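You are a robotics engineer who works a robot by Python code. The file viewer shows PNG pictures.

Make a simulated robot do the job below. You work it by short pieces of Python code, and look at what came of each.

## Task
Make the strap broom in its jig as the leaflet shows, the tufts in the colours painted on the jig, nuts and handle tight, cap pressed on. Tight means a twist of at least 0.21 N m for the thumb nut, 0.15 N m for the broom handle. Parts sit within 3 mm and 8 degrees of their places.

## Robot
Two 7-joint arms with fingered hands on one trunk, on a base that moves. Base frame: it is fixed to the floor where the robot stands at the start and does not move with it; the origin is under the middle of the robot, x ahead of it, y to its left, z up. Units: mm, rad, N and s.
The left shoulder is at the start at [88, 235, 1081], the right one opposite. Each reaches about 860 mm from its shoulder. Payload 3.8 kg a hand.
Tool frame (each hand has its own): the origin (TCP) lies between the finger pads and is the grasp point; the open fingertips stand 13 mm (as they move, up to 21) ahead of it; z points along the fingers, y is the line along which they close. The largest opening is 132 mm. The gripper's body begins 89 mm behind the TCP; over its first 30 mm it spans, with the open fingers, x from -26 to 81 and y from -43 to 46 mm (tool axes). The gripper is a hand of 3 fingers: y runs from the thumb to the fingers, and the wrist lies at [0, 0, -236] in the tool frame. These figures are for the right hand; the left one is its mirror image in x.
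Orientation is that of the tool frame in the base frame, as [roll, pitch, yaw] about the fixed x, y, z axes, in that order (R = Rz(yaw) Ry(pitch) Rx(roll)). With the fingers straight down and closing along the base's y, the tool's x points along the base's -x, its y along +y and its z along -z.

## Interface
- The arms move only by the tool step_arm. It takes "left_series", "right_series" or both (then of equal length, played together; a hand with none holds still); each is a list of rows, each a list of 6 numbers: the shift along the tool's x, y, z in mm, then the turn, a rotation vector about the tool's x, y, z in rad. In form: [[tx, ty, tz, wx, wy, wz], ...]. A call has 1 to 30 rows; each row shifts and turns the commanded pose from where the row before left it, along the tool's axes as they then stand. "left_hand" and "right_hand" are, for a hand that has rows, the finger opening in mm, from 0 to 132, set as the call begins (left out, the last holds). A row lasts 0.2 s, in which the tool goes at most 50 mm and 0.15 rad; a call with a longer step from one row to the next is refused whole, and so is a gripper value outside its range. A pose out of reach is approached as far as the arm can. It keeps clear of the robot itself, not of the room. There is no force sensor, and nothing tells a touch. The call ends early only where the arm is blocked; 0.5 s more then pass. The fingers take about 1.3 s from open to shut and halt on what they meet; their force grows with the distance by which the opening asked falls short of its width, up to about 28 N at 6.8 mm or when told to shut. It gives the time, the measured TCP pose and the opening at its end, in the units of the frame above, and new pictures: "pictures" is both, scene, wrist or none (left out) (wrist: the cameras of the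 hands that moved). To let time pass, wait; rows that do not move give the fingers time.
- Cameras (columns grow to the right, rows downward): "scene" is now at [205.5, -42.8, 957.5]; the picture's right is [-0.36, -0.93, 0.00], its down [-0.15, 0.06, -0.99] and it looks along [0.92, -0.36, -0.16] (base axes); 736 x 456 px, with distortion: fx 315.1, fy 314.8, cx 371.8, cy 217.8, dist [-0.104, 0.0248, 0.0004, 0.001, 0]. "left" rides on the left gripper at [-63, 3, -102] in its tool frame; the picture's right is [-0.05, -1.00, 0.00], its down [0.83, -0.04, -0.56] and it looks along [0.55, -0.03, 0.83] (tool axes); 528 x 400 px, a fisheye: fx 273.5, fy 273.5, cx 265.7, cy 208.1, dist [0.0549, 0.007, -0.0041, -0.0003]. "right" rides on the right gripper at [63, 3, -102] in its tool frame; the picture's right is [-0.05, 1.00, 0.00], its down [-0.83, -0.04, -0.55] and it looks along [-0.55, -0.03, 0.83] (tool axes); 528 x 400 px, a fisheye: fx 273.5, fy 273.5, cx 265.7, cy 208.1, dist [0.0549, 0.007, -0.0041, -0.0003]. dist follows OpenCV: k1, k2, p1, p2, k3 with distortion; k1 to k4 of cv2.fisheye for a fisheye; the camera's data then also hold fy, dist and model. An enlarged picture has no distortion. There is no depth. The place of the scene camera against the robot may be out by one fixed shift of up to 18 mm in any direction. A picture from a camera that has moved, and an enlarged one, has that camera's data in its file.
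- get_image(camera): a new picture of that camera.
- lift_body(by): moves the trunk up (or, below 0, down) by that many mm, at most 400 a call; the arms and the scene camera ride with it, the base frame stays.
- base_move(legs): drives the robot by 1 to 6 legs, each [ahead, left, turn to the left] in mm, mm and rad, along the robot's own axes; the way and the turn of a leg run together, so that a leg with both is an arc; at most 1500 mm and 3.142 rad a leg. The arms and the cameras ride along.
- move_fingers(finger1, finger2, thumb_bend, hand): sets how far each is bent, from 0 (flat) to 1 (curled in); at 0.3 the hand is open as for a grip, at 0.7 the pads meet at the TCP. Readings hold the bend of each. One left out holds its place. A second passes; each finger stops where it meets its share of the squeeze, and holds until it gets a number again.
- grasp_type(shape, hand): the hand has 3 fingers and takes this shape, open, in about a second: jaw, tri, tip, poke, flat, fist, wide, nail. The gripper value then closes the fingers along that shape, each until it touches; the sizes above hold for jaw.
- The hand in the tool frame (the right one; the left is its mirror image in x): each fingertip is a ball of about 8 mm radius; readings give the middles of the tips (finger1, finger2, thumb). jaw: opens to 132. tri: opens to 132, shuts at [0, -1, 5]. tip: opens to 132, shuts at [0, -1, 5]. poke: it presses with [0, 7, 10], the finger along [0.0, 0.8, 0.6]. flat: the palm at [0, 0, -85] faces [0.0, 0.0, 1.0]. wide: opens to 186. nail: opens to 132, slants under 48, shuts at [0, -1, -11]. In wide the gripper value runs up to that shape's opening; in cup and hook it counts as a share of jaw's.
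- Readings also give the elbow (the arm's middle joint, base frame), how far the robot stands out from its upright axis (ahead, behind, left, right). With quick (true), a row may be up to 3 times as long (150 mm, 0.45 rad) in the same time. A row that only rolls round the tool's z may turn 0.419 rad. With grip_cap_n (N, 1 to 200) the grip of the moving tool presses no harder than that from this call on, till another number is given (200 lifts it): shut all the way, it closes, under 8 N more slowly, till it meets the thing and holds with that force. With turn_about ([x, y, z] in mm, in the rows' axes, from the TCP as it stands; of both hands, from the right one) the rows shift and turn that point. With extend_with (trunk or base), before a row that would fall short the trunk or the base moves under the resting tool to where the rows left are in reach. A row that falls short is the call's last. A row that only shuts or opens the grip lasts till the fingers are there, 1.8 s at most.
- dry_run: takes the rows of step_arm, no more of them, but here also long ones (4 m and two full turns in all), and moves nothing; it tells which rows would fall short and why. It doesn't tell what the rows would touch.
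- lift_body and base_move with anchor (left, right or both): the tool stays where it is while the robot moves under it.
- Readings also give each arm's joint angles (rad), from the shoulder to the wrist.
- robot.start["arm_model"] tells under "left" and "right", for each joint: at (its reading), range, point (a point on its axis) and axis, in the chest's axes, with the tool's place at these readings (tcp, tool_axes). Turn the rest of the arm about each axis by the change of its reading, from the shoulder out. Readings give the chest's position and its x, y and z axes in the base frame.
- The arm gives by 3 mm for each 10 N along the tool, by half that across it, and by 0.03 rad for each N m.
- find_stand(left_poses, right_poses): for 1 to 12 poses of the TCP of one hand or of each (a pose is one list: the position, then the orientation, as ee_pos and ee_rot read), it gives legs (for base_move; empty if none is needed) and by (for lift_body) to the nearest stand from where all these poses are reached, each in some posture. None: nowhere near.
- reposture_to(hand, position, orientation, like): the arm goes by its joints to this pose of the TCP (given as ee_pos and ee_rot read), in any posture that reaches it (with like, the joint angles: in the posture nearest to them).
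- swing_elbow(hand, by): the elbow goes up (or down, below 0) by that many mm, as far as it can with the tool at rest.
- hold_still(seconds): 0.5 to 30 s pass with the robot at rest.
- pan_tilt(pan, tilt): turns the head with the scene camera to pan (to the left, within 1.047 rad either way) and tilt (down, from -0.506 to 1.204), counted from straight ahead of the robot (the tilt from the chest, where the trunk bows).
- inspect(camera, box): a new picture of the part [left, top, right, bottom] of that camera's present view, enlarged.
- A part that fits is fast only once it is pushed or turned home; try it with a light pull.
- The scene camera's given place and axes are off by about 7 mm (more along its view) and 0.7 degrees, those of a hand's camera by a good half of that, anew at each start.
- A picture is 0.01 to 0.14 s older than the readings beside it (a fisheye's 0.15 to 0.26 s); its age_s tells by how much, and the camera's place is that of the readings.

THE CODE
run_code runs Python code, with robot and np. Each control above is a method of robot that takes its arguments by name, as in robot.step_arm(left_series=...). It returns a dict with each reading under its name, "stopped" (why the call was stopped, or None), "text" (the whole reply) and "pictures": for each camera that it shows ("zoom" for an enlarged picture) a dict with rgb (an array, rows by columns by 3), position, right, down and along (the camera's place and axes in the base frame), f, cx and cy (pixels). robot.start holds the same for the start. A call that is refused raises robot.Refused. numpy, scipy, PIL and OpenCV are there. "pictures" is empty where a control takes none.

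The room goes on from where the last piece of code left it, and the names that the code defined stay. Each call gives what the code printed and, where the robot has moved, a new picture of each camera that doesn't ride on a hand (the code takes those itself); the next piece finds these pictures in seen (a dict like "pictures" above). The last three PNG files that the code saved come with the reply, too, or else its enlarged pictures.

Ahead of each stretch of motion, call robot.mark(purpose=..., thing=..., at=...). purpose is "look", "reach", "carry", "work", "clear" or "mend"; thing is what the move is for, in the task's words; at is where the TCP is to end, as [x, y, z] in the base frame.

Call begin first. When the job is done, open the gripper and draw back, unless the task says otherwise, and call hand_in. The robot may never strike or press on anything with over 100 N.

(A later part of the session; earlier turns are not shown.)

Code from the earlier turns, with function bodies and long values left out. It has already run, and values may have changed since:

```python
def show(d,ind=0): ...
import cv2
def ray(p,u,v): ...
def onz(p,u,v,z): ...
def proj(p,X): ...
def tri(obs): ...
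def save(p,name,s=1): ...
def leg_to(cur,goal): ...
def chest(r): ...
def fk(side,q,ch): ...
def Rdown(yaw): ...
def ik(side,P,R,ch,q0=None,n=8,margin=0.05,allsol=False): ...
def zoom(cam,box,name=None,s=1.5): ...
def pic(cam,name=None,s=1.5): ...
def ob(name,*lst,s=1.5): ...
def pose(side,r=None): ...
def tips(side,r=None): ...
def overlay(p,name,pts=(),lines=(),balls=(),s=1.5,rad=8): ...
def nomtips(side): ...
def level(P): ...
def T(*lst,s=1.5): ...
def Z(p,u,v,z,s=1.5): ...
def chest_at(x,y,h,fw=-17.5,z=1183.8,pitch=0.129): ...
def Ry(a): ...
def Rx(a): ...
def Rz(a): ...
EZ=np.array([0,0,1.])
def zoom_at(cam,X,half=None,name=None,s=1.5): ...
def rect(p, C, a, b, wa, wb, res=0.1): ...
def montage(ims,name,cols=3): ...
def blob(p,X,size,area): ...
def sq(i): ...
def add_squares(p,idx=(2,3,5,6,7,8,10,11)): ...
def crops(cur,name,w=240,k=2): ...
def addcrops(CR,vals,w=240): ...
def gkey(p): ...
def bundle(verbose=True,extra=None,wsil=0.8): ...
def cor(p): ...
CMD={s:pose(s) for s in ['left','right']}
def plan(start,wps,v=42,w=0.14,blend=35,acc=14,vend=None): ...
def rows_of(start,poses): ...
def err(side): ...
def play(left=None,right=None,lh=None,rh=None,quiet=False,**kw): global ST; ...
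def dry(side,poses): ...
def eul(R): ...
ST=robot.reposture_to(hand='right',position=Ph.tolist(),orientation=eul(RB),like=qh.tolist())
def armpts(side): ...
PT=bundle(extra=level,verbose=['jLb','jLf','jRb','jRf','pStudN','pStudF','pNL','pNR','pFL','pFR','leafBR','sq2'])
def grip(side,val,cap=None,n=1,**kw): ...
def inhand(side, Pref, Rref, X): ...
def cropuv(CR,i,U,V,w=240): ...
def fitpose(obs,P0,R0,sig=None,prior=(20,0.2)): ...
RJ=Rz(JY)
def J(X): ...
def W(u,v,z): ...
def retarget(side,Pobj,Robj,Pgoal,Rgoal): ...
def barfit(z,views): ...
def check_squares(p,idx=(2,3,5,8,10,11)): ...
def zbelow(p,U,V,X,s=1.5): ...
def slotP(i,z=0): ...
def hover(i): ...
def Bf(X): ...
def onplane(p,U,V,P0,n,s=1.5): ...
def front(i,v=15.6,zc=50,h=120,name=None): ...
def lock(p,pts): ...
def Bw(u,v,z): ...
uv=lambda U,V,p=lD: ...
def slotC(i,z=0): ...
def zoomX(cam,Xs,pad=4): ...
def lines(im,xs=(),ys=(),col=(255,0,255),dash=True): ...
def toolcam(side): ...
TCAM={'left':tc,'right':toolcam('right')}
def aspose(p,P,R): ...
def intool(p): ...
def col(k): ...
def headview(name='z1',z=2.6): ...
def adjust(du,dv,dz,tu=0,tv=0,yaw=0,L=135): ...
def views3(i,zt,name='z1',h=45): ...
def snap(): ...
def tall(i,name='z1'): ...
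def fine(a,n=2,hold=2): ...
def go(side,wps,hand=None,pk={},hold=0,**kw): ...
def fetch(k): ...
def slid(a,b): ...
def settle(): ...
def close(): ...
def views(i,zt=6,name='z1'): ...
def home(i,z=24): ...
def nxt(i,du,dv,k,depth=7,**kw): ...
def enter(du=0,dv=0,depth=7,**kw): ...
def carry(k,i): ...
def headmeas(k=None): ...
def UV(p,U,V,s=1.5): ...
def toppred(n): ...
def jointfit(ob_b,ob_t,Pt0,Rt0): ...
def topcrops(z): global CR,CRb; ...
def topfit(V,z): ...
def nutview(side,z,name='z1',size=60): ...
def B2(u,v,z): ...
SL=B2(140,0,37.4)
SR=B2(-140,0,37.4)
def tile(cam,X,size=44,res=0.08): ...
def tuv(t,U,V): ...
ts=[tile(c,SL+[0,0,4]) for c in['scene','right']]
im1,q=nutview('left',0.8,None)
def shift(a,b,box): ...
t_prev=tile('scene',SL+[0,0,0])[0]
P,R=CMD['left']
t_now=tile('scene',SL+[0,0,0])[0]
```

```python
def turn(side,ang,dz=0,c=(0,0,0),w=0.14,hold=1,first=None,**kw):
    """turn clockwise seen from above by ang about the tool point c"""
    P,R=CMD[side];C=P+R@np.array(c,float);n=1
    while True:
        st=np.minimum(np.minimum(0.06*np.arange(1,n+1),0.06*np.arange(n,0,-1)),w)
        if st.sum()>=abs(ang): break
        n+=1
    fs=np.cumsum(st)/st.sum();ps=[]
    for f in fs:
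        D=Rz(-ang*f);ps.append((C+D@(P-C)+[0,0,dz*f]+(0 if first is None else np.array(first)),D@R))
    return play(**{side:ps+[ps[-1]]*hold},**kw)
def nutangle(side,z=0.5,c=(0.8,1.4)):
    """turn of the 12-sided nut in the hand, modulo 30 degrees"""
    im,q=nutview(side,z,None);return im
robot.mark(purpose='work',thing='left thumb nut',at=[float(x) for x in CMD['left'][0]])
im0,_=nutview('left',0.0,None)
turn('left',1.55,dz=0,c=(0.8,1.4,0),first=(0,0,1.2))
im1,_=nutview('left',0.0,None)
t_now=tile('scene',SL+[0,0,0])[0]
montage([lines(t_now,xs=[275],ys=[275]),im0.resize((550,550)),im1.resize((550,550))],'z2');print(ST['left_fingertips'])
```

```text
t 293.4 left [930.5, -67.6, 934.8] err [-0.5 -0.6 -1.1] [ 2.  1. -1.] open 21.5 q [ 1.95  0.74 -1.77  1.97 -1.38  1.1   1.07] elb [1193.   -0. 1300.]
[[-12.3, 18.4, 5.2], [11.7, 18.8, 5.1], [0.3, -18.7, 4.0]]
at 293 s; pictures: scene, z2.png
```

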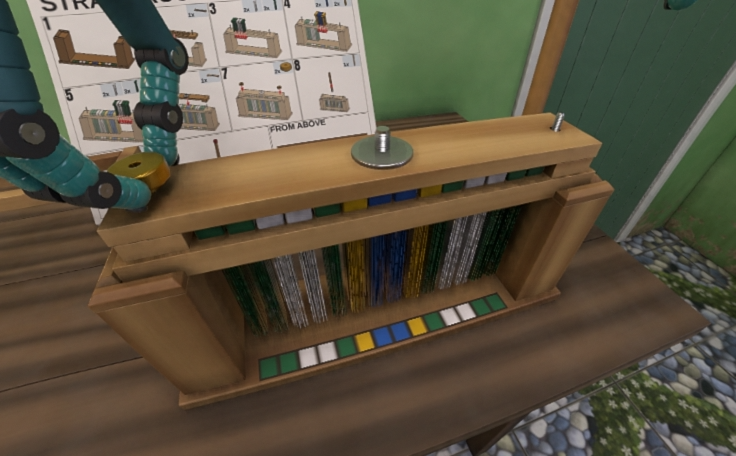

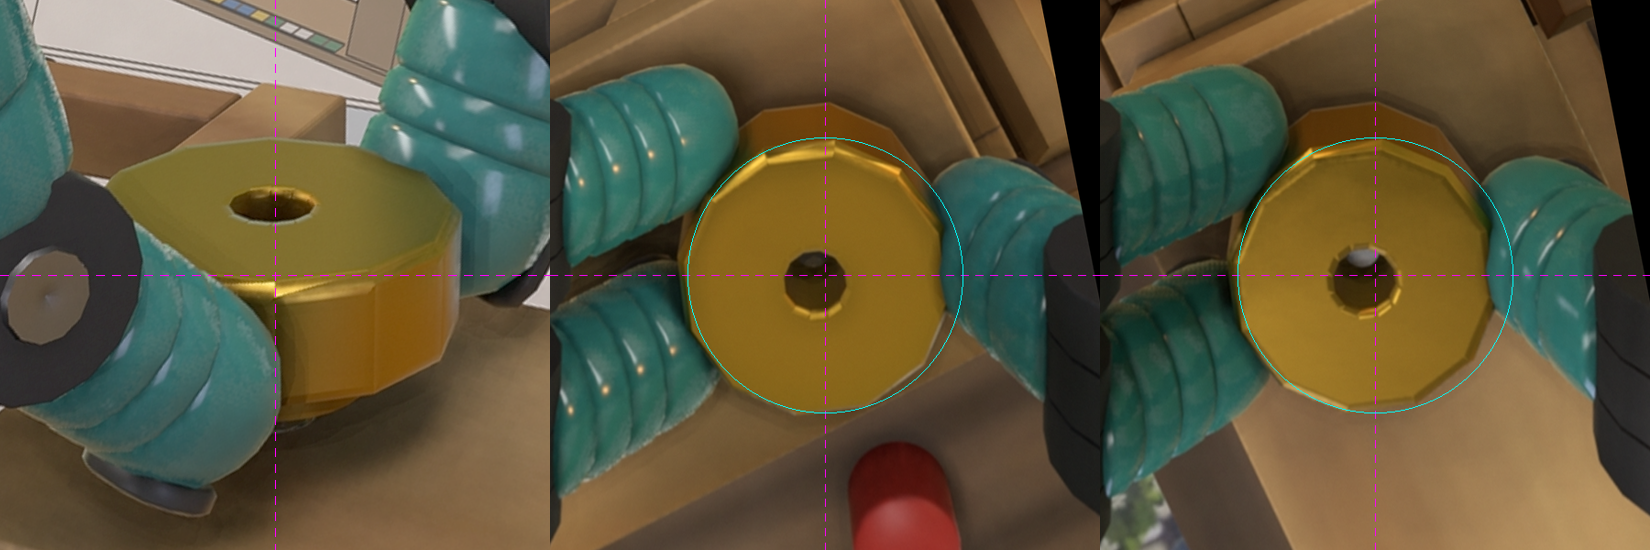

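```python
turn('left',3.7,dz=-0.8,c=(0.7,1.2,0))
im1,_=nutview('left',0.0,None)
t_now=tile('scene',SL+[0,0,0])[0]
montage([lines(t_now,xs=[275],ys=[275]),tile('right',SL)[0],im1.resize((550,550))],'z2');print(ST['left_fingertips'])
```

```text
t 299.4 left [928.8, -65.1, 934.0] err [-2.4 -0.7 -1.1] [ 1.  4. -5.] open 21.3 q [ 1.8   0.76 -1.6   1.99 -1.48  1.25 -2.59] elb [1213.   -5. 1261.]
[[-12.3, 18.4, 5.2], [11.7, 18.8, 5.1], [0.3, -18.7, 4.0]]
at 299 s; pictures: scene, z2.png
```

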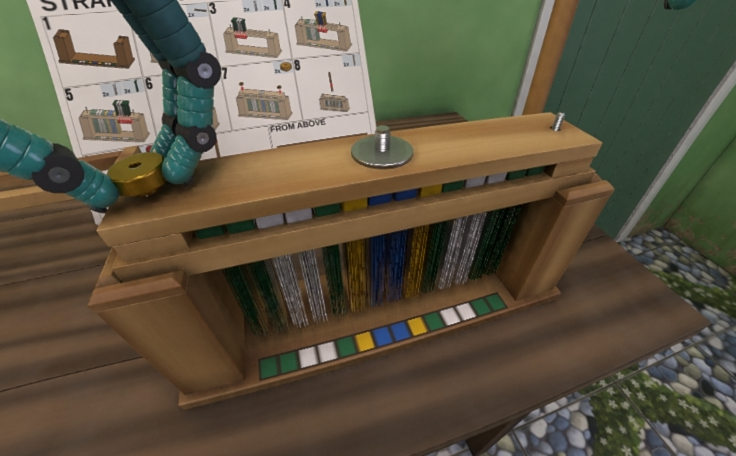

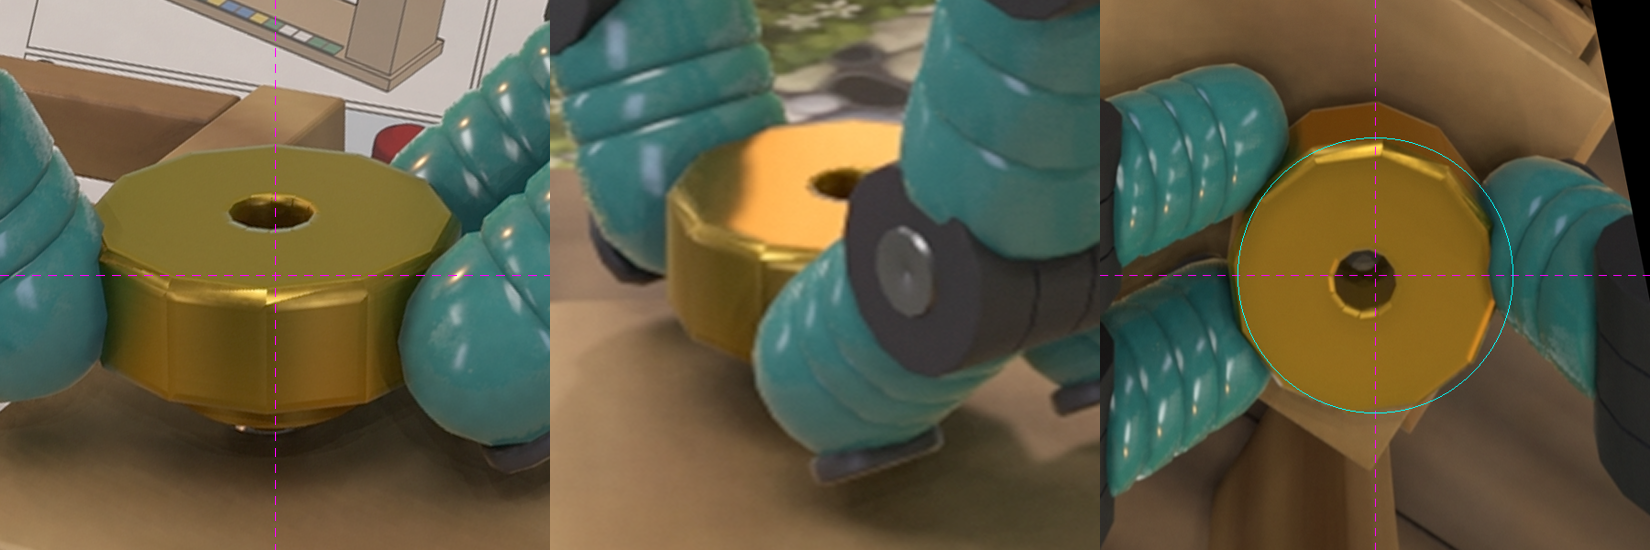

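```python
def roll(side,ang,w=0.40,hold=0,pre=(),**kw):
    """pure roll about the tool's z; positive is clockwise seen from above"""
    P,R=pre[-1] if pre else CMD[side];n=1
    while True:
        st=np.minimum(np.minimum(0.14*np.arange(1,n+1),0.14*np.arange(n,0,-1)),w)
        if st.sum()>=abs(ang): break
        n+=1
    ps=[(P,R@Rz(ang*f)) for f in np.cumsum(st)/st.sum()]
    return play(**{side:list(pre)+ps+[ps[-1]]*hold},**kw)
def nutphase(side,z=0.0):
    p=zoom(side,[205,120,335,250]);q=intool(p);s=1 if side=='left' else -1
    im,_=rect(q,np.array([0,0,z]),np.array([0,-s*1.,0]),np.array([s*1.,0,0]),44,44,0.1)
    return lines(im,xs=[220],ys=[220])
def stroke(side,back,fwd,cap,opening=38,dz=-0.8,shift_=(0,0),tl=None):
    P,R=CMD[side]
    grip(side,opening,quiet=True)
    P=P+R@np.array([shift_[0],shift_[1],0])+[0,0,dz]
    roll(side,-back,pre=[(P,R)],quiet=True)
    grip(side,0,cap=cap,quiet=True);a=nutphase(side);f0=ST[side+'_fingertips']
    roll(side,fwd,w=0.33,hold=1);b=nutphase(side);print(f0,ST[side+'_fingertips'])
    t=tile('scene',tl)[0]
    return a,b,lines(t,xs=[275],ys=[275]).resize((440,440))
ims=stroke('left',5.3,5.3,12,dz=0.2,shift_=(0.7,1.2),tl=SL)
montage(ims,'z1')
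```

```text
t 310.1 left [929.9, -67.0, 935.3] err [-0.8 -1.4 -0. ] [-1. -2.  1.] open 22.0 q [ 1.79  0.75 -1.59  1.99 -1.48  1.26 -2.59] elb [1211.   -4. 1261.]
[[-12.4, 16.8, 5.3], [12.5, 17.3, 4.8], [0.3, -21.0, 3.7]] [[-12.4, 16.8, 5.3], [12.5, 17.3, 4.8], [0.3, -21.0, 3.7]]
at 310 s; pictures: scene, z1.png
```

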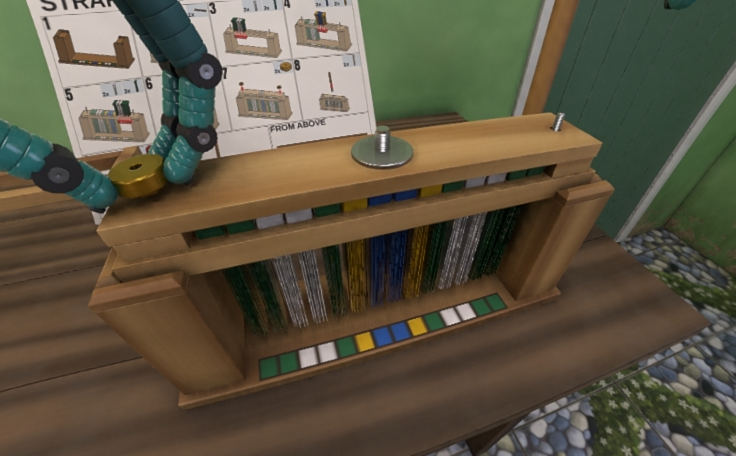

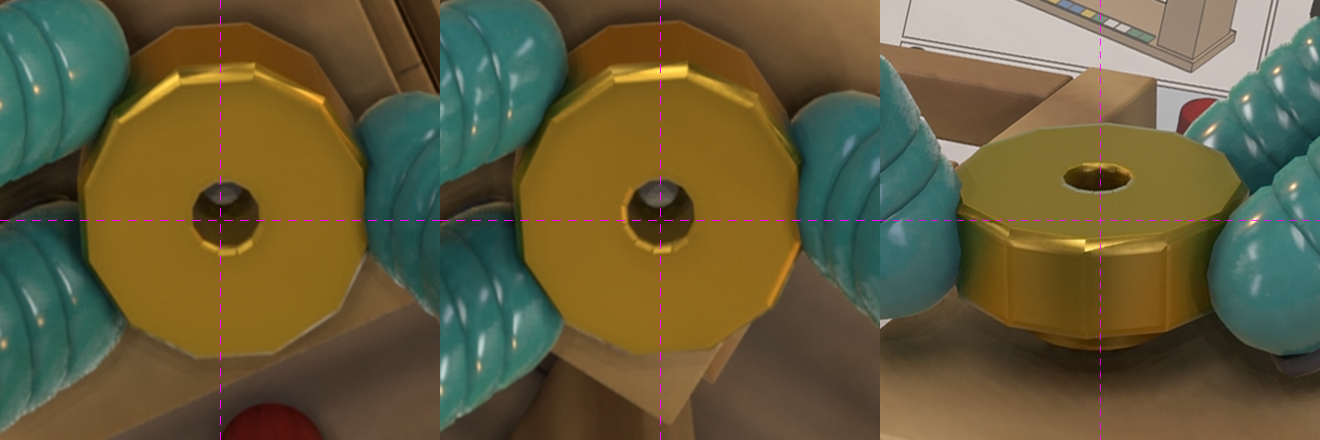

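```python
def phase(im):
    g=cv2.GaussianBlur(np.asarray(im).astype(np.float32),(0,0),2.0);gx=cv2.Sobel(g,-1,1,0);gy=cv2.Sobel(g,-1,0,1)
    k=np.argmax(gx**2+gy**2,axis=2)[...,None];gx=np.take_along_axis(gx,k,2)[...,0];gy=np.take_along_axis(gy,k,2)[...,0]
    Y,X=np.mgrid[:440,:440]-220;r=np.hypot(X,Y);m=(r>120)&(r<205)&(np.abs(X)<95)&(np.abs(X)>5)&(np.abs(Y)>6)
    rad=np.abs((gx*X+gy*Y)/(np.hypot(gx,gy)*r+1e-6))>0.9
    z=((gx**2+gy**2)*np.exp(12j*np.arctan2(gy,gx)))[m&rad].sum()
    return np.degrees(np.angle(z))/12
def dphase(a,b): return (phase(b)-phase(a)+15)%30-15
print(dphase(ims[0],ims[1]))
out=[]
for k in range(2):
    ims=stroke('left',5.4 if k==0 else 5.4,5.4,12,dz=-0.85,tl=SL);d=dphase(ims[0],ims[1]);print('slip',d);out+=list(ims)
    if abs(d)>4: break
montage(out,'z1')
```

```text
2.1248817
t 320.7 left [929.8, -66.2, 933.4] err [-0.9 -0.6 -1.1] [-2.  6. -3.] open 21.1 q [ 1.79  0.75 -1.6   1.98 -1.48  1.25 -2.6 ] elb [1206.   -3. 1261.]
[[-12.0, 15.3, 4.9], [11.9, 16.2, 6.0], [-0.4, -22.9, 4.3]] [[-12.0, 15.3, 4.9], [11.9, 16.2, 6.0], [0.4, -21.7, 3.5]]
slip -1.0638533
t 331.3 left [929.1, -66.6, 932.9] err [-1.6 -1.  -0.7] [ 6.  2. -6.] open 22.6 q [ 1.79  0.75 -1.59  1.98 -1.48  1.26 -2.6 ] elb [1209.   -7. 1258.]
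[[-12.1, 16.3, 4.9], [11.9, 16.8, 4.8], [-0.7, -22.4, 3.3]] [[-12.1, 16.3, 4.9], [12.2, 15.8, 5.8], [-0.3, -21.9, 2.6]]
slip -4.3471756
at 331 s; pictures: scene, z1.png
```

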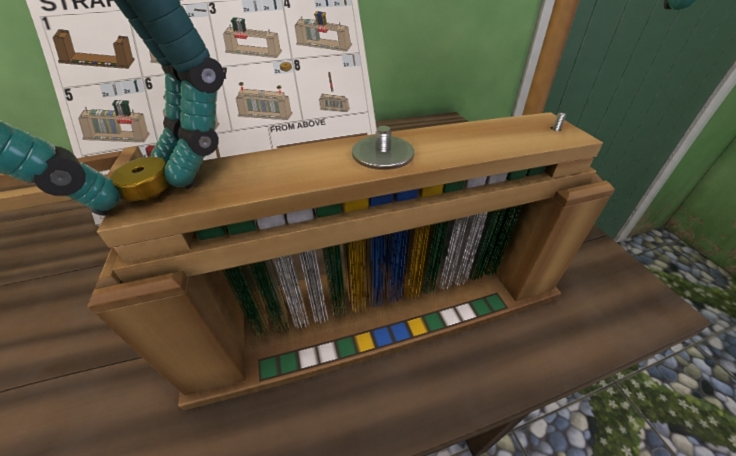

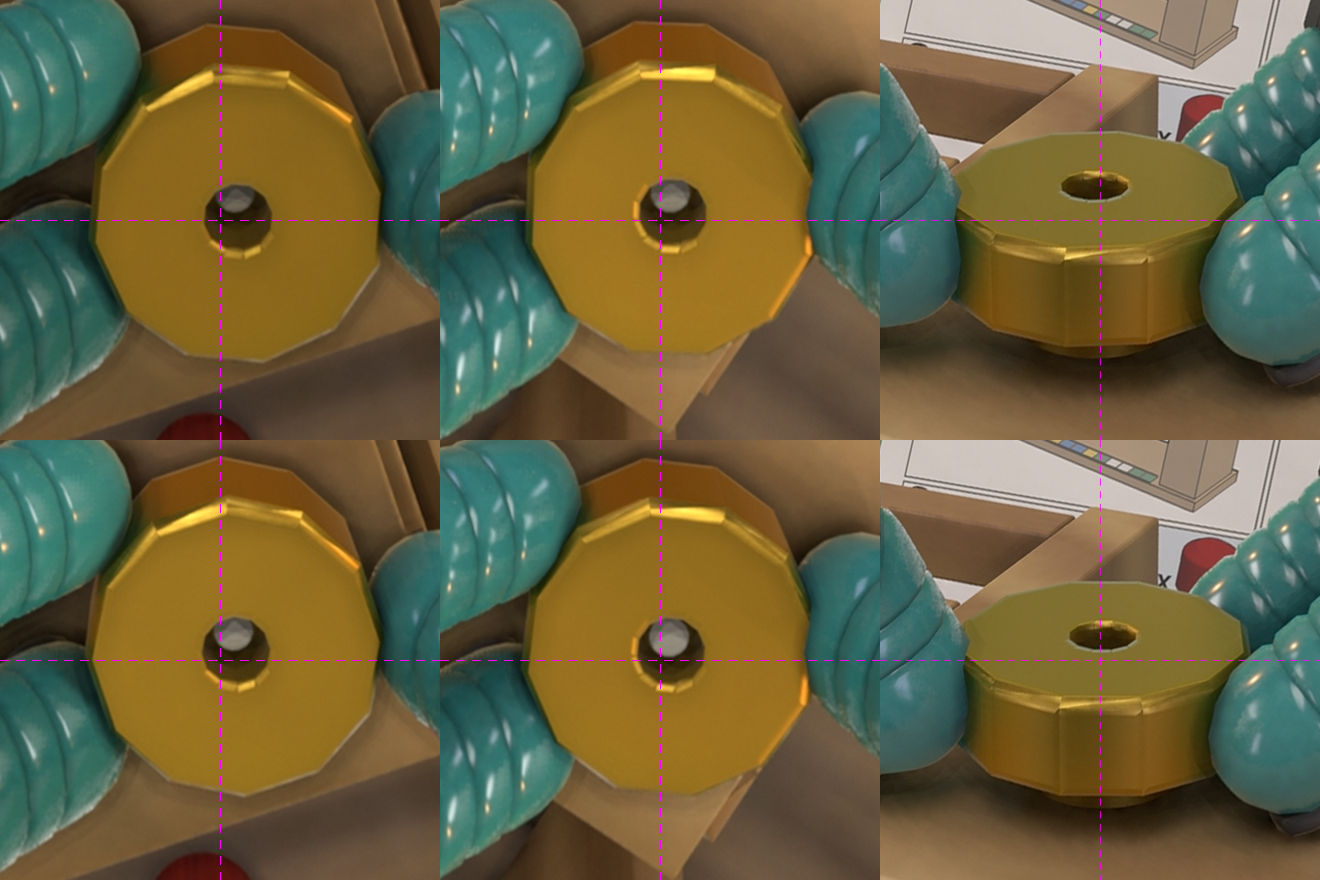

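```python
ims=stroke('left',5.4,5.4,12,dz=-0.85,tl=SL);print('slip',dphase(ims[0],ims[1]))
montage(ims,'z1');print(check_squares(zoom('scene',[250,280,510,390])))
```

```text
t 341.5 left [931.7, -67.0, 931.1] err [ 1.  -1.4 -1.7] [ 2. -1.  1.] open 21.4 q [ 1.79  0.75 -1.59  1.98 -1.48  1.26 -2.6 ] elb [1208.   -4. 1257.]
[[-11.3, 18.4, 5.0], [11.8, 19.3, 4.7], [-0.3, -19.8, 3.1]] [[-11.3, 18.4, 5.0], [12.2, 17.1, 4.6], [-0.3, -19.8, 3.1]]
slip 11.4801235
[(2, [0.14, 0.01]), (3, [0.15, -0.06]), (5, [0.2, -0.04]), (8, [0.23, -0.08]), (10, [0.24, -0.1]), (11, [0.24, -0.1])]
at 341 s; pictures: scene, z1.png
```

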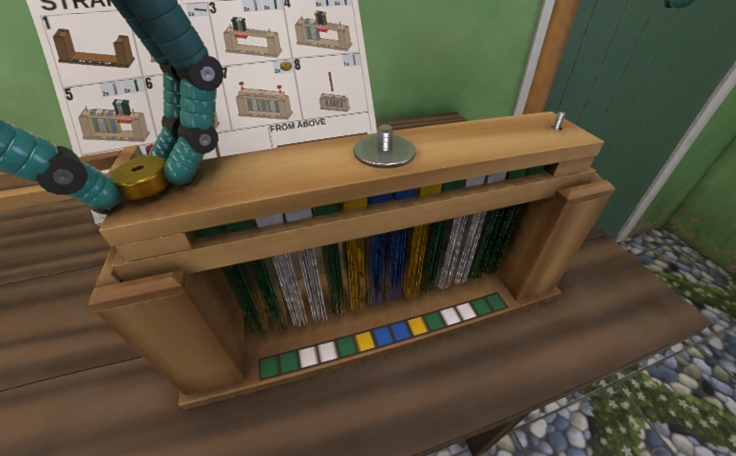

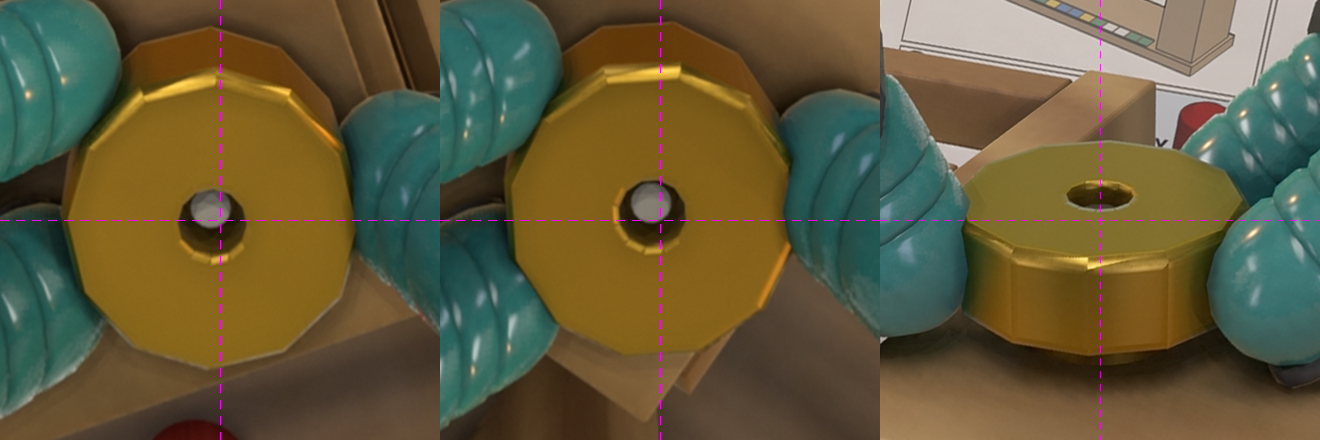

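```python
def wphase(side,C):
    """world angle of the nut's flats (deg, modulo 30, clockwise), from the hand camera and the commanded roll"""
    im=nutphase(side);R=CMD[side][1];yaw=np.arctan2(-R[1,0],-R[0,0])
    return (phase(im)-np.degrees(yaw))%30,im
a0,i0=wphase('left',SL)
grip('left',0,cap=20,n=2,quiet=True)
a1,i1=wphase('left',SL)
P,R=CMD['left'];play(left=[(P,R@Rz(a)) for a in [0.05,0.1,0.15,0.2,0.2,0.2]])
a2,i2=wphase('left',SL);print(a0,a1,a2,ST['left_fingertips'])
montage([i1,i2,lines(tile('scene',SL)[0],xs=[275],ys=[275]).resize((440,440))],'z1')
z2=zoom('scene',[490,100,630,210],'z2',1)
```

```text
t 343.2 left [931.0, -66.8, 930.3] err [ 0.3 -1.2 -2.5] [4. 1. 3.] open 21.3 q [ 1.78  0.75 -1.58  1.98 -1.49  1.27 -2.79] elb [1211.   -7. 1255.]
17.383655700468864 17.648576888823357 28.1706562228363 [[-12.1, 16.8, 5.5], [12.2, 17.1, 4.6], [0.4, -19.3, 3.5]]
at 343 s; pictures: scene, z1.png, z2.png
```

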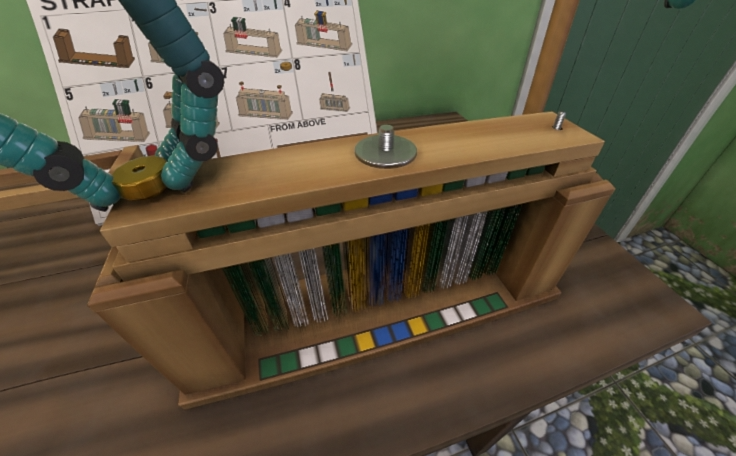

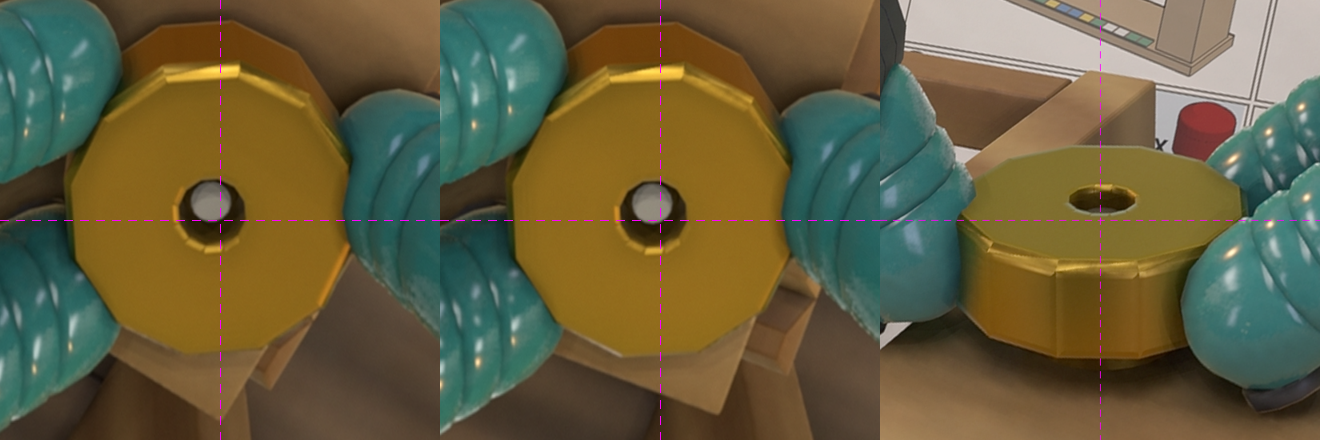

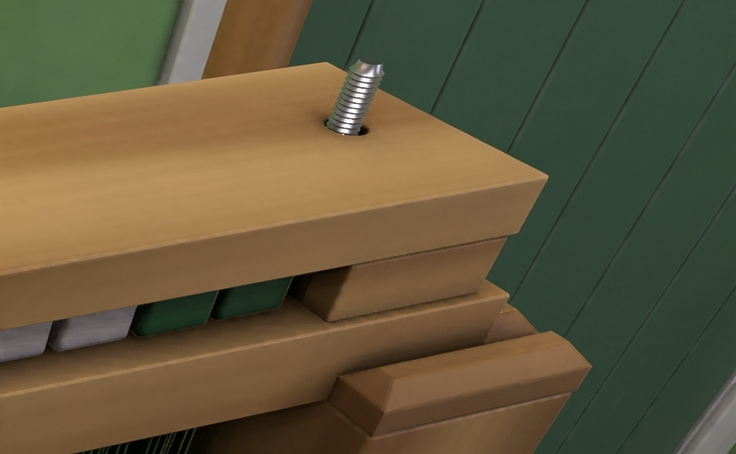

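```python
def test(side,a=0.3):
    a1,i1=wphase(side,None)
    P,R=CMD[side];play(**{side:[(P,R@Rz(x)) for x in [a/3,2*a/3,a,a,a]]},quiet=True)
    a2,i2=wphase(side,None);d=(a2-a1+6)%30-6
    print('hand %.1f nut %.1f'%(np.degrees(a),d),ST[side+'_fingertips'],'twist err',(err(side)[1][2]*1000).round(),'j7',ST[side+'_joint angles'][6]);return d,i1,i2
ims=stroke('left',4.2,1.2,20,dz=-0.2,tl=SL);print('slip',dphase(ims[0],ims[1]))
d,i1,i2=test('left')
montage(list(ims)+[i1,i2,lines(tile('scene',SL)[0],xs=[275],ys=[275]).resize((440,440))],'z1');print(check_squares(zoom('scene',[250,280,510,390])))
```

```text
t 351.4 left [928.3, -62.4, 933.6] err [-2.4  3.2  1. ] [ 5. -2.  3.] open 20.2 q [ 1.88  0.74 -1.69  1.98 -1.43  1.17  0.2 ] elb [1197.   -4. 1282.]
[[-12.0, 16.7, 5.4], [11.5, 16.7, 6.1], [-0.1, -24.7, 4.0]] [[-12.0, 18.2, 4.8], [11.8, 7.1, 3.3], [0.1, -19.1, 3.0]]
slip -12.782822
hand 17.2 nut -0.2 [[-11.4, 21.1, 5.4], [12.8, 0.0, 0.0], [0.2, -18.2, 1.5]] twist err 2.0 j7 -0.091
[(2, [0.13, 0.03]), (3, [0.14, 0.01]), (5, [0.19, 0.03]), (8, [0.2, -0.02]), (10, [0.2, -0.04]), (11, [0.21, -0.05])]
at 353 s; pictures: scene, z1.png
```

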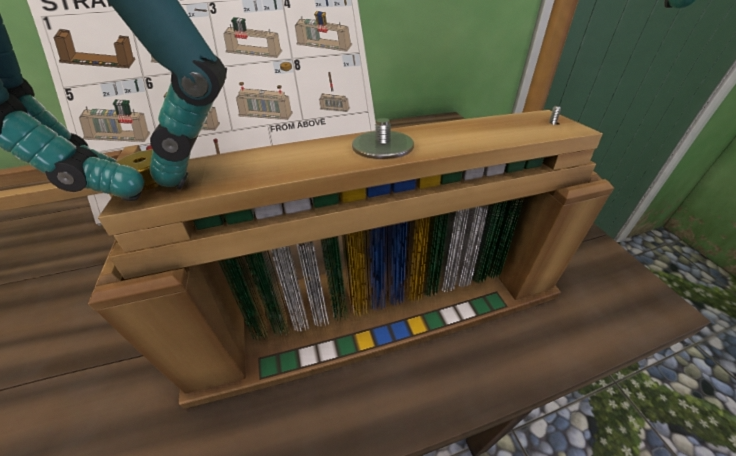

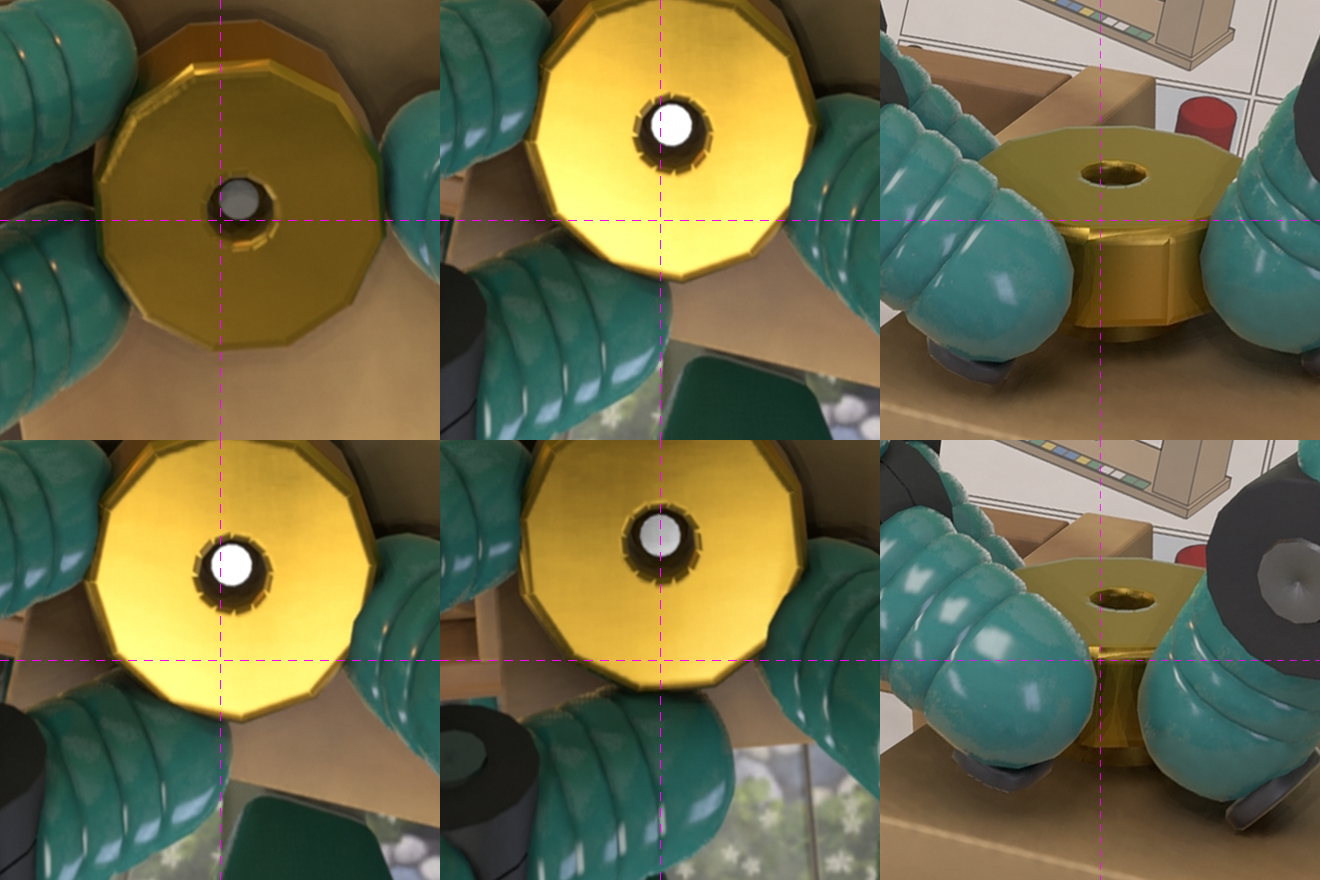

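```python
robot.mark(purpose='clear',thing='left thumb nut',at=[float(x) for x in CMD['left'][0]+[0,0,40]])
grip('left',56,n=3)
P,R=CMD['left'];go('left',[(P+[0,0,45],R)],pk=dict(v=20,acc=8),hold=1)
topcrops(24.4);print(check_squares(zoom('scene',[250,280,510,390])))
save(lines(tile('scene',SL)[0],xs=[275],ys=[275]),'z2') if False else lines(tile('scene',SL)[0],xs=[275],ys=[275]).save('z2.png')
```

```text
t 354.4 left [928.6, -67.2, 931.6] err [-2.1 -1.6 -1. ] [-0.  3. -2.] open 56.9 q [ 1.88  0.75 -1.69  1.98 -1.43  1.17 -0.1 ] elb [1202.   -4. 1281.]
t 355.5 left [928.8, -65.7, 976.8] err [-1.9 -0.1 -0.8] [-0.  3. -2.] open 56.5 q [ 1.94  0.79 -1.63  2.   -1.34  1.24 -0.13] elb [1205.    5. 1302.]
[(2, [0.15, 0.02]), (3, [0.15, -0.03]), (5, [0.2, -0.01]), (8, [0.2, -0.05]), (10, [0.19, -0.06]), (11, [0.22, -0.07])]
at 356 s; pictures: scene, z1.png, z2.png
```

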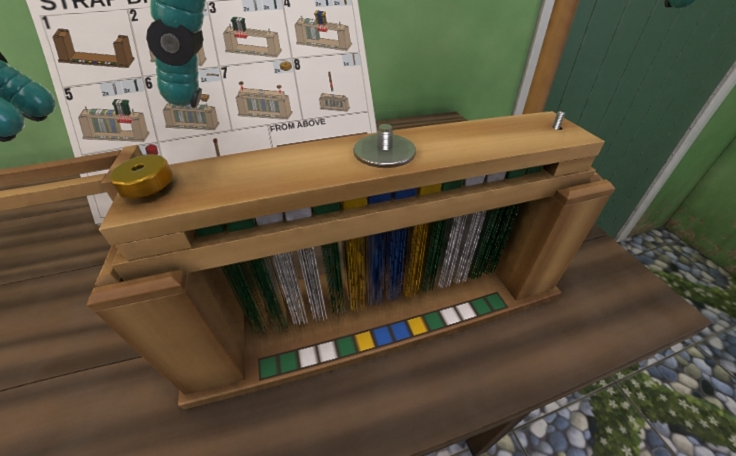

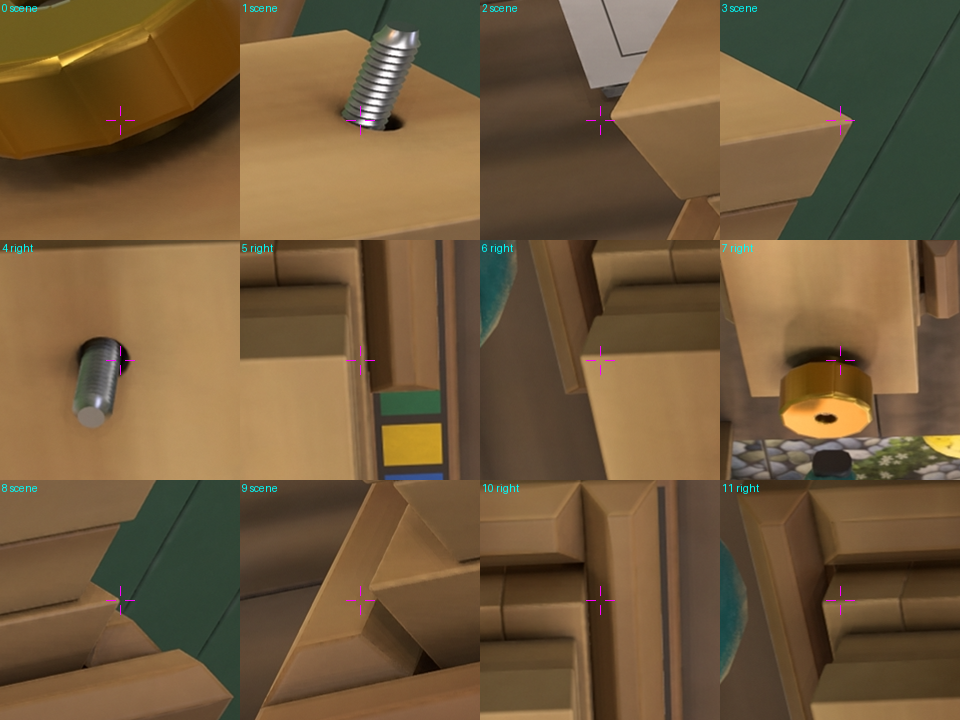

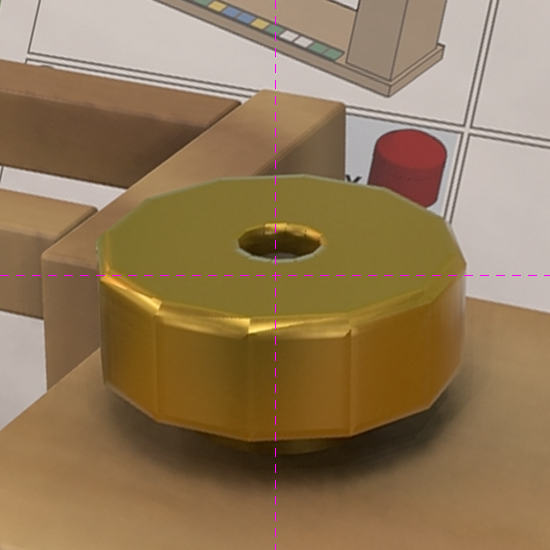

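```python
NR=PT['nutR'].copy();GR=np.array([NR[0],NR[1],755.7])
RN1=Rdown(1.9)
pr=plan(CMD['right'],[(np.array([690,-205,1000]),Rdown(1.15)),(GR+[0,0,130],Rdown(1.8)),(GR+[0,0,26],RN1)],v=45,w=0.145,acc=13,vend=4,blend=[60,50])
pl=plan(CMD['left'],[(np.array([985,-185,1015]),Rdown(-0.35))],v=30,acc=10)
dry('right',pr);dry('left',pl)
robot.mark(purpose='reach',thing='right thumb nut',at=[float(x) for x in GR])
play(left=pl,right=pr+[pr[-1]]*2,rh=46)
print(ST['right_fingertips'])
im,q=nutview('right',26.7,None)
p=pic('right');q=intool(p);o=overlay(q,None,balls=np.array(ST['right_fingertips']),s=1.5)
montage([im,o],'z1')
```

```text
every row is in reach
right fingertips at the last pose, as now bent (base frame): [[685.0, -266.0, 777.0], [677.0, -244.0, 777.0], [769.0, -225.0, 778.0]]
every row is in reach
left fingertips at the last pose, as now bent (base frame): [[1008.0, -156.0, 1008.0], [985.0, -148.0, 1009.0], [971.0, -222.0, 1010.0]]
t 359.6 left [984.9, -186.3, 1012.9] err [-0.1 -1.3 -2.1] [ 1.  2. -1.] open 56.5 q [ 1.98  0.79 -1.71  1.53 -1.17  1.32  0.58] elb [1202.    9. 1314.]
t 359.6 right [723.2, -241.2, 781.0] err [-1.2 -0.6 -0.7] [-5. -0. -2.] open 45.9 q [ 1.21  0.75 -1.25  1.35 -1.82  1.33 -0.94] elb [ 503.  -50. 1092.]
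[[12.1, 31.5, 3.9], [-11.8, 31.3, 5.1], [-0.3, -32.3, 4.7]]
at 360 s; pictures: scene, z1.png
```

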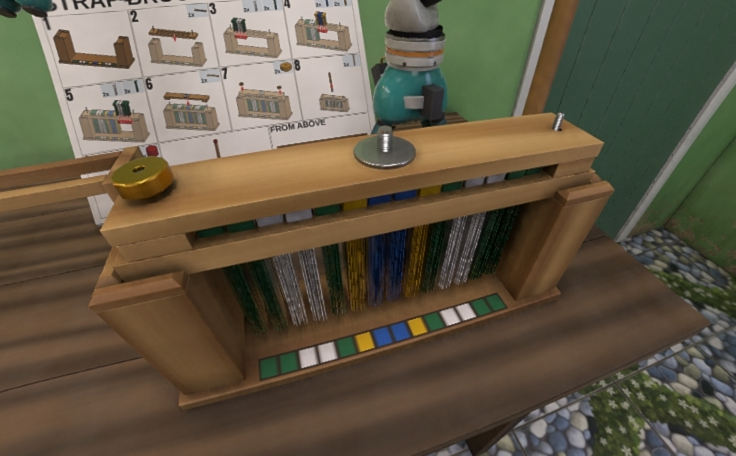

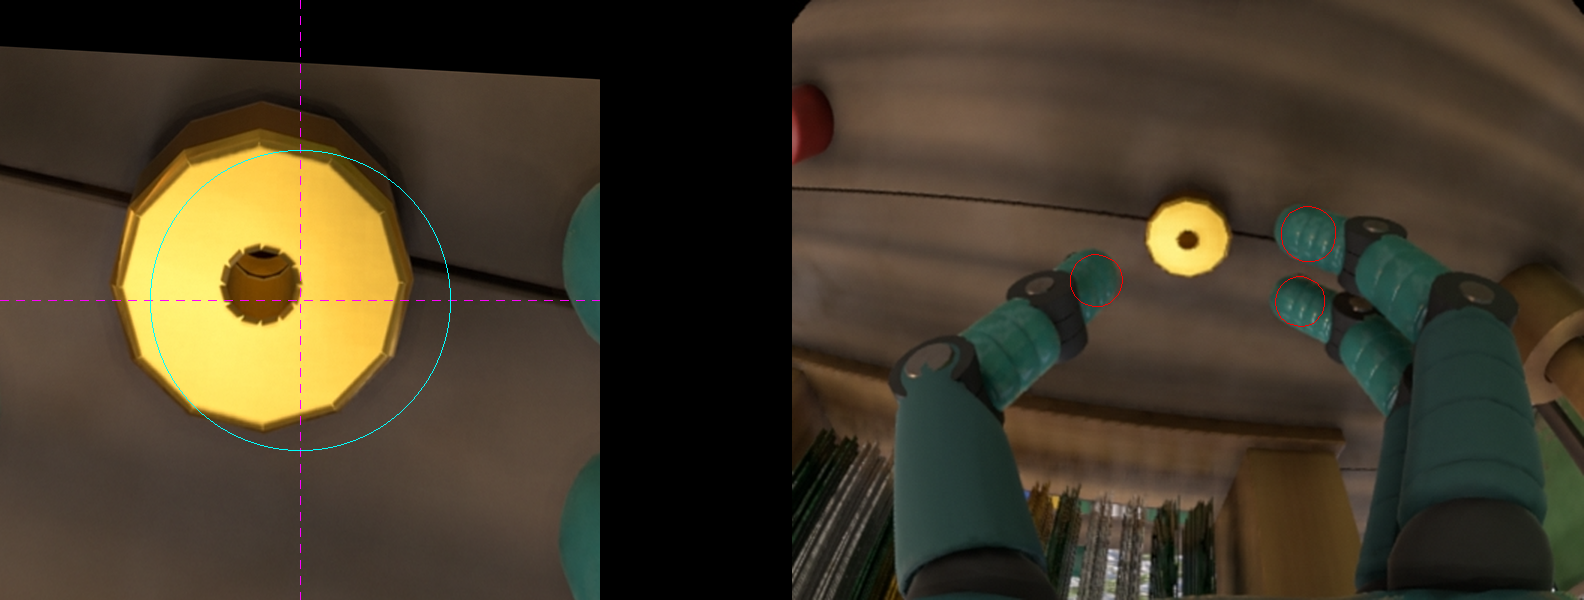

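```python
TCAM['right']=(np.array([62.6,4.1,-102]),TCAM['right'][1])
P,R=CMD['right'];G=P+R@np.array([1.0,-3.0,25.7])
go('right',[(G+[0,0,12],R),(G,R)],pk=dict(v=10,acc=5,vend=3,blend=4),hold=2)
im,q=nutview('right',0.8,None)
montage([im],'z1')
```

```text
t 361.1 right [728.4, -240.4, 755.7] err [ 0.8  0.1 -0.3] [-5. -2. -2.] open 45.9 q [ 1.18  0.71 -1.27  1.29 -1.84  1.29 -0.96] elb [ 518.  -47. 1078.]
at 361 s; pictures: scene, z1.png
```

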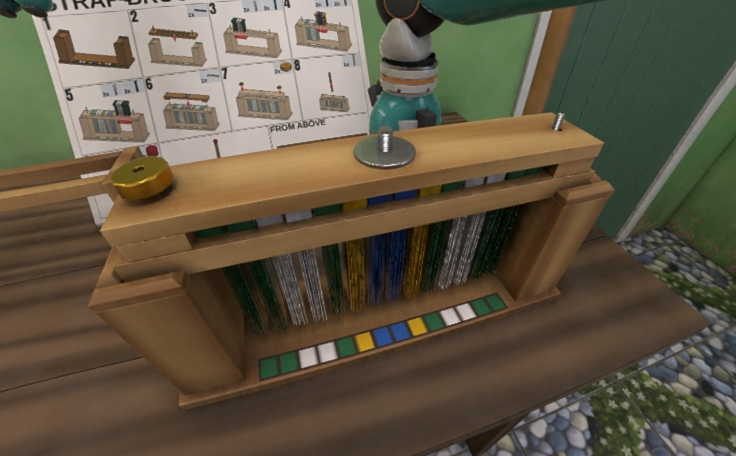

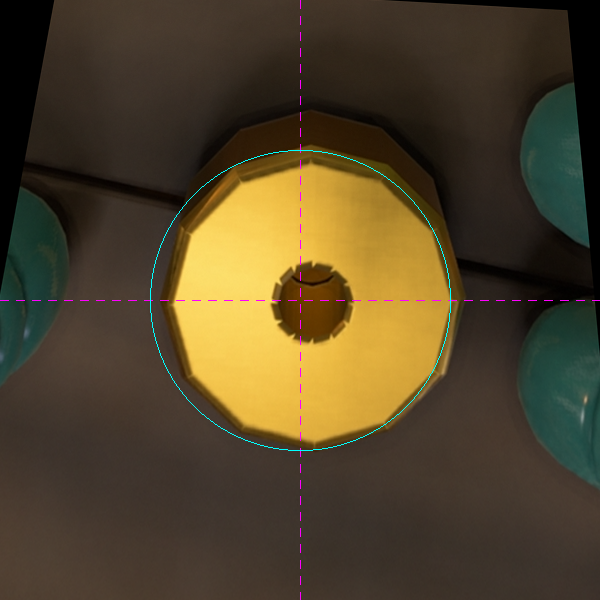

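```python
grip('right',0,cap=12,n=2);print(ST['right_fingertips'])
RN2=Rdown(3.8)
HN=SR+[0,0,4+14.7+0.8+0.2]-RN2@np.array([0,1.3,0])
robot.mark(purpose='carry',thing='right thumb nut',at=[float(x) for x in SR+[0,0,3]])
P,R=CMD['right']
ps=plan(CMD['right'],[(P+[0,0,16],R),(np.array([P[0]-8,P[1]+15,985]),Rdown(2.75)),(HN+[0,0,22],Rdown(3.7)),(HN,RN2)],v=42,w=0.145,acc=9,vend=3,blend=[0,55,10])
dry('right',ps)
play(right=ps+[ps[-1]]*2);print(ST['right_fingertips'])
im1,q=nutview('right',0.8,None)
ts=[tile(c,SR+[0,0,6]) for c in['scene','left']]
montage([lines(t[0],xs=[275],ys=[275]) for t in ts]+[im1.resize((550,550))],'z2')
def adir(cam,X):
    c=cor(pic(cam))['position'];a=np.cross(X-c,EZ);return (a/np.linalg.norm(a))@RJ,np.degrees(np.arctan2(c[2]-X[2],np.hypot(*(X-c)[:2])))
print(adir('scene',SR),adir('left',SR))
```

```text
t 362.8 right [728.2, -240.5, 755.9] err [ 0.6  0.  -0.1] [-5. -2. -2.] open 22.9 q [ 1.18  0.71 -1.27  1.29 -1.84  1.29 -0.96] elb [ 514.  -50. 1084.]
[[11.7, 19.7, 5.1], [-11.7, 20.3, 4.9], [0.3, -19.3, 4.7]]
every row is in reach
right fingertips at the last pose, as now bent (base frame): [[671.0, -103.0, 944.0], [653.0, -118.0, 944.0], [638.0, -80.0, 945.0]]
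t 366.9 right [650.7, -94.3, 949.9] err [1.2 1.1 0.1] [-0. -5.  3.] open 22.9 q [ 1.28  1.32 -1.1   2.2  -1.56  1.51 -2.53] elb [ 373.   22. 1202.]
[[11.3, 20.4, 3.8], [-11.7, 20.3, 4.9], [0.3, -19.3, 4.7]]
(array([-0.65,  0.76,  0.  ]), np.float64(18.6167096391411)) (array([0.36, 0.93, 0.  ]), np.float64(24.70157636240062))
at 367 s; pictures: scene, z2.png
```

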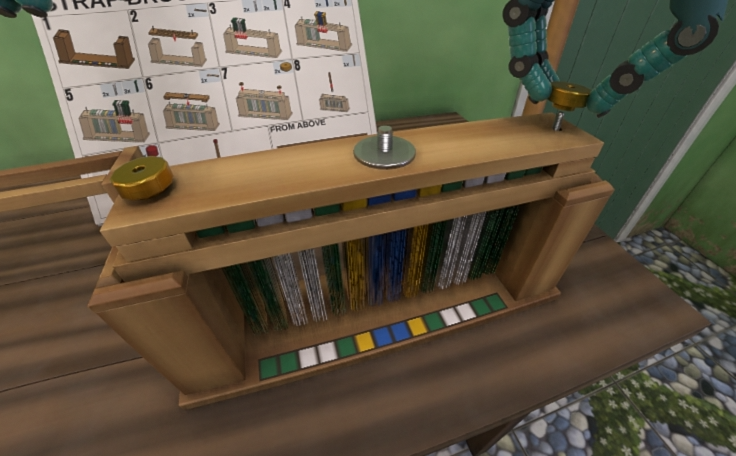

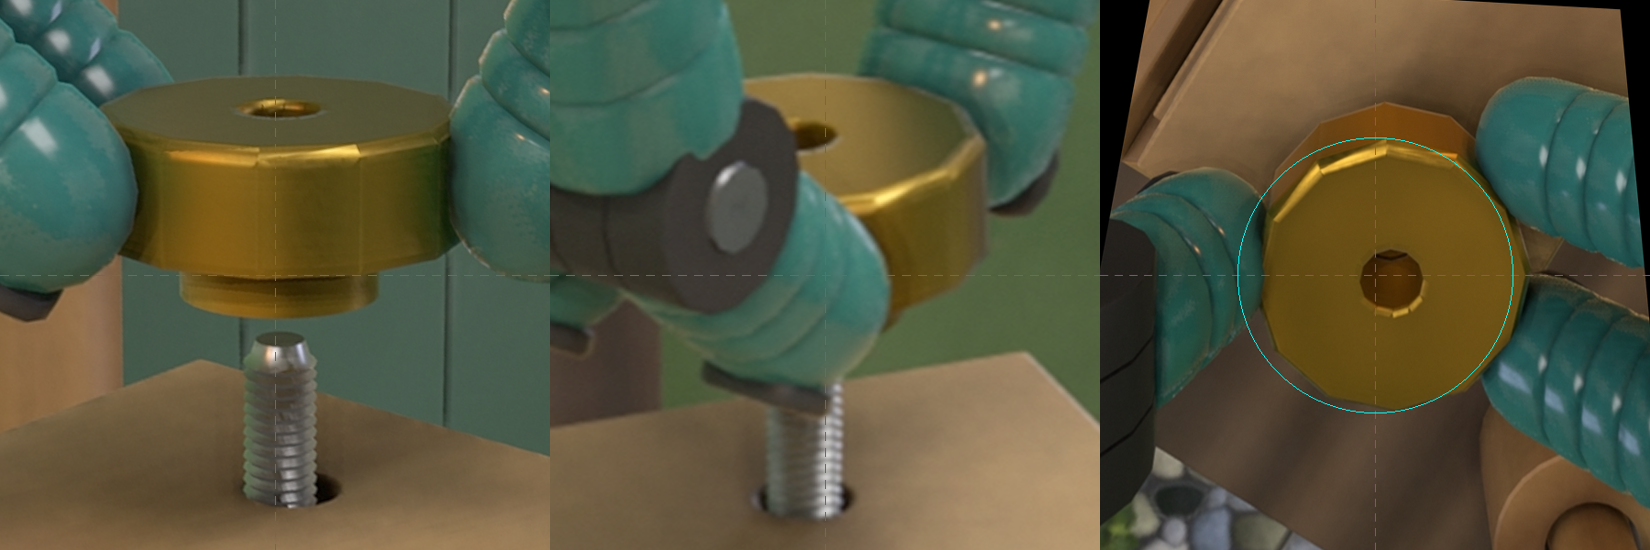

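```python
import inspect as _i
print(CMD['right'][0], eul(CMD['right'][1]), SR)
print({k:v for k,v in ST.items() if k not in ('pictures','text')})
```

```text
[649.46 -95.43 949.79] [3.141592653589793, 0.0, 0.6584073464102065] [650.26 -96.46 930.09]
{'stopped': None, 't': 366.9, 'left_ee_pos': [984.9, -186.3, 1012.9], 'left_ee_rot': [3.141, -0.002, 2.791], 'left_opening': 56.5, 'left_shape': 'jaw', 'left_bend': [0.53, 0.53, 0.53], 'left_fingertips': [[-11.6, 36.1, 5.9], [12.2, 36.0, 4.2], [0.4, -38.2, 4.6]], 'left_joint angles': [1.977, 0.789, -1.712, 1.532, -1.173, 1.316, 0.585], 'left_elbow': [1202.2, 8.6, 1314.0], 'right_ee_pos': [650.7, -94.3, 949.9], 'right_ee_rot': [3.138, -0.004, 0.661], 'right_opening': 22.9, 'right_shape': 'jaw', 'right_bend': [0.63, 0.63, 0.64], 'right_fingertips': [[11.3, 20.4, 3.8], [-11.7, 20.3, 4.9], [0.3, -19.3, 4.7]], 'right_joint angles': [1.278, 1.323, -1.1, 2.196, -1.559, 1.508, -2.534], 'right_elbow': [373.2, 22.0, 1201.9], "right joints allow a turn about the tool's z of": [5.411, -0.349], 'trunk travel left (down, up)': [-480.0, 1.0], 'robot x, y, heading': [851.1, 289.7, -1.46], 'stands out': [556.0, 280.0, 396.0, 566.0], 'chest position': [847.5, 305.9, 1181.8], 'chest axes': [[0.1093, -0.9856, -0.1291], [0.9939, 0.1102, 0.0], [0.0142, -0.1284, 0.9916]], 'head pan, tilt': [-0.302, 0.721]}
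at 367 s; pictures: none, as the robot has not moved
```

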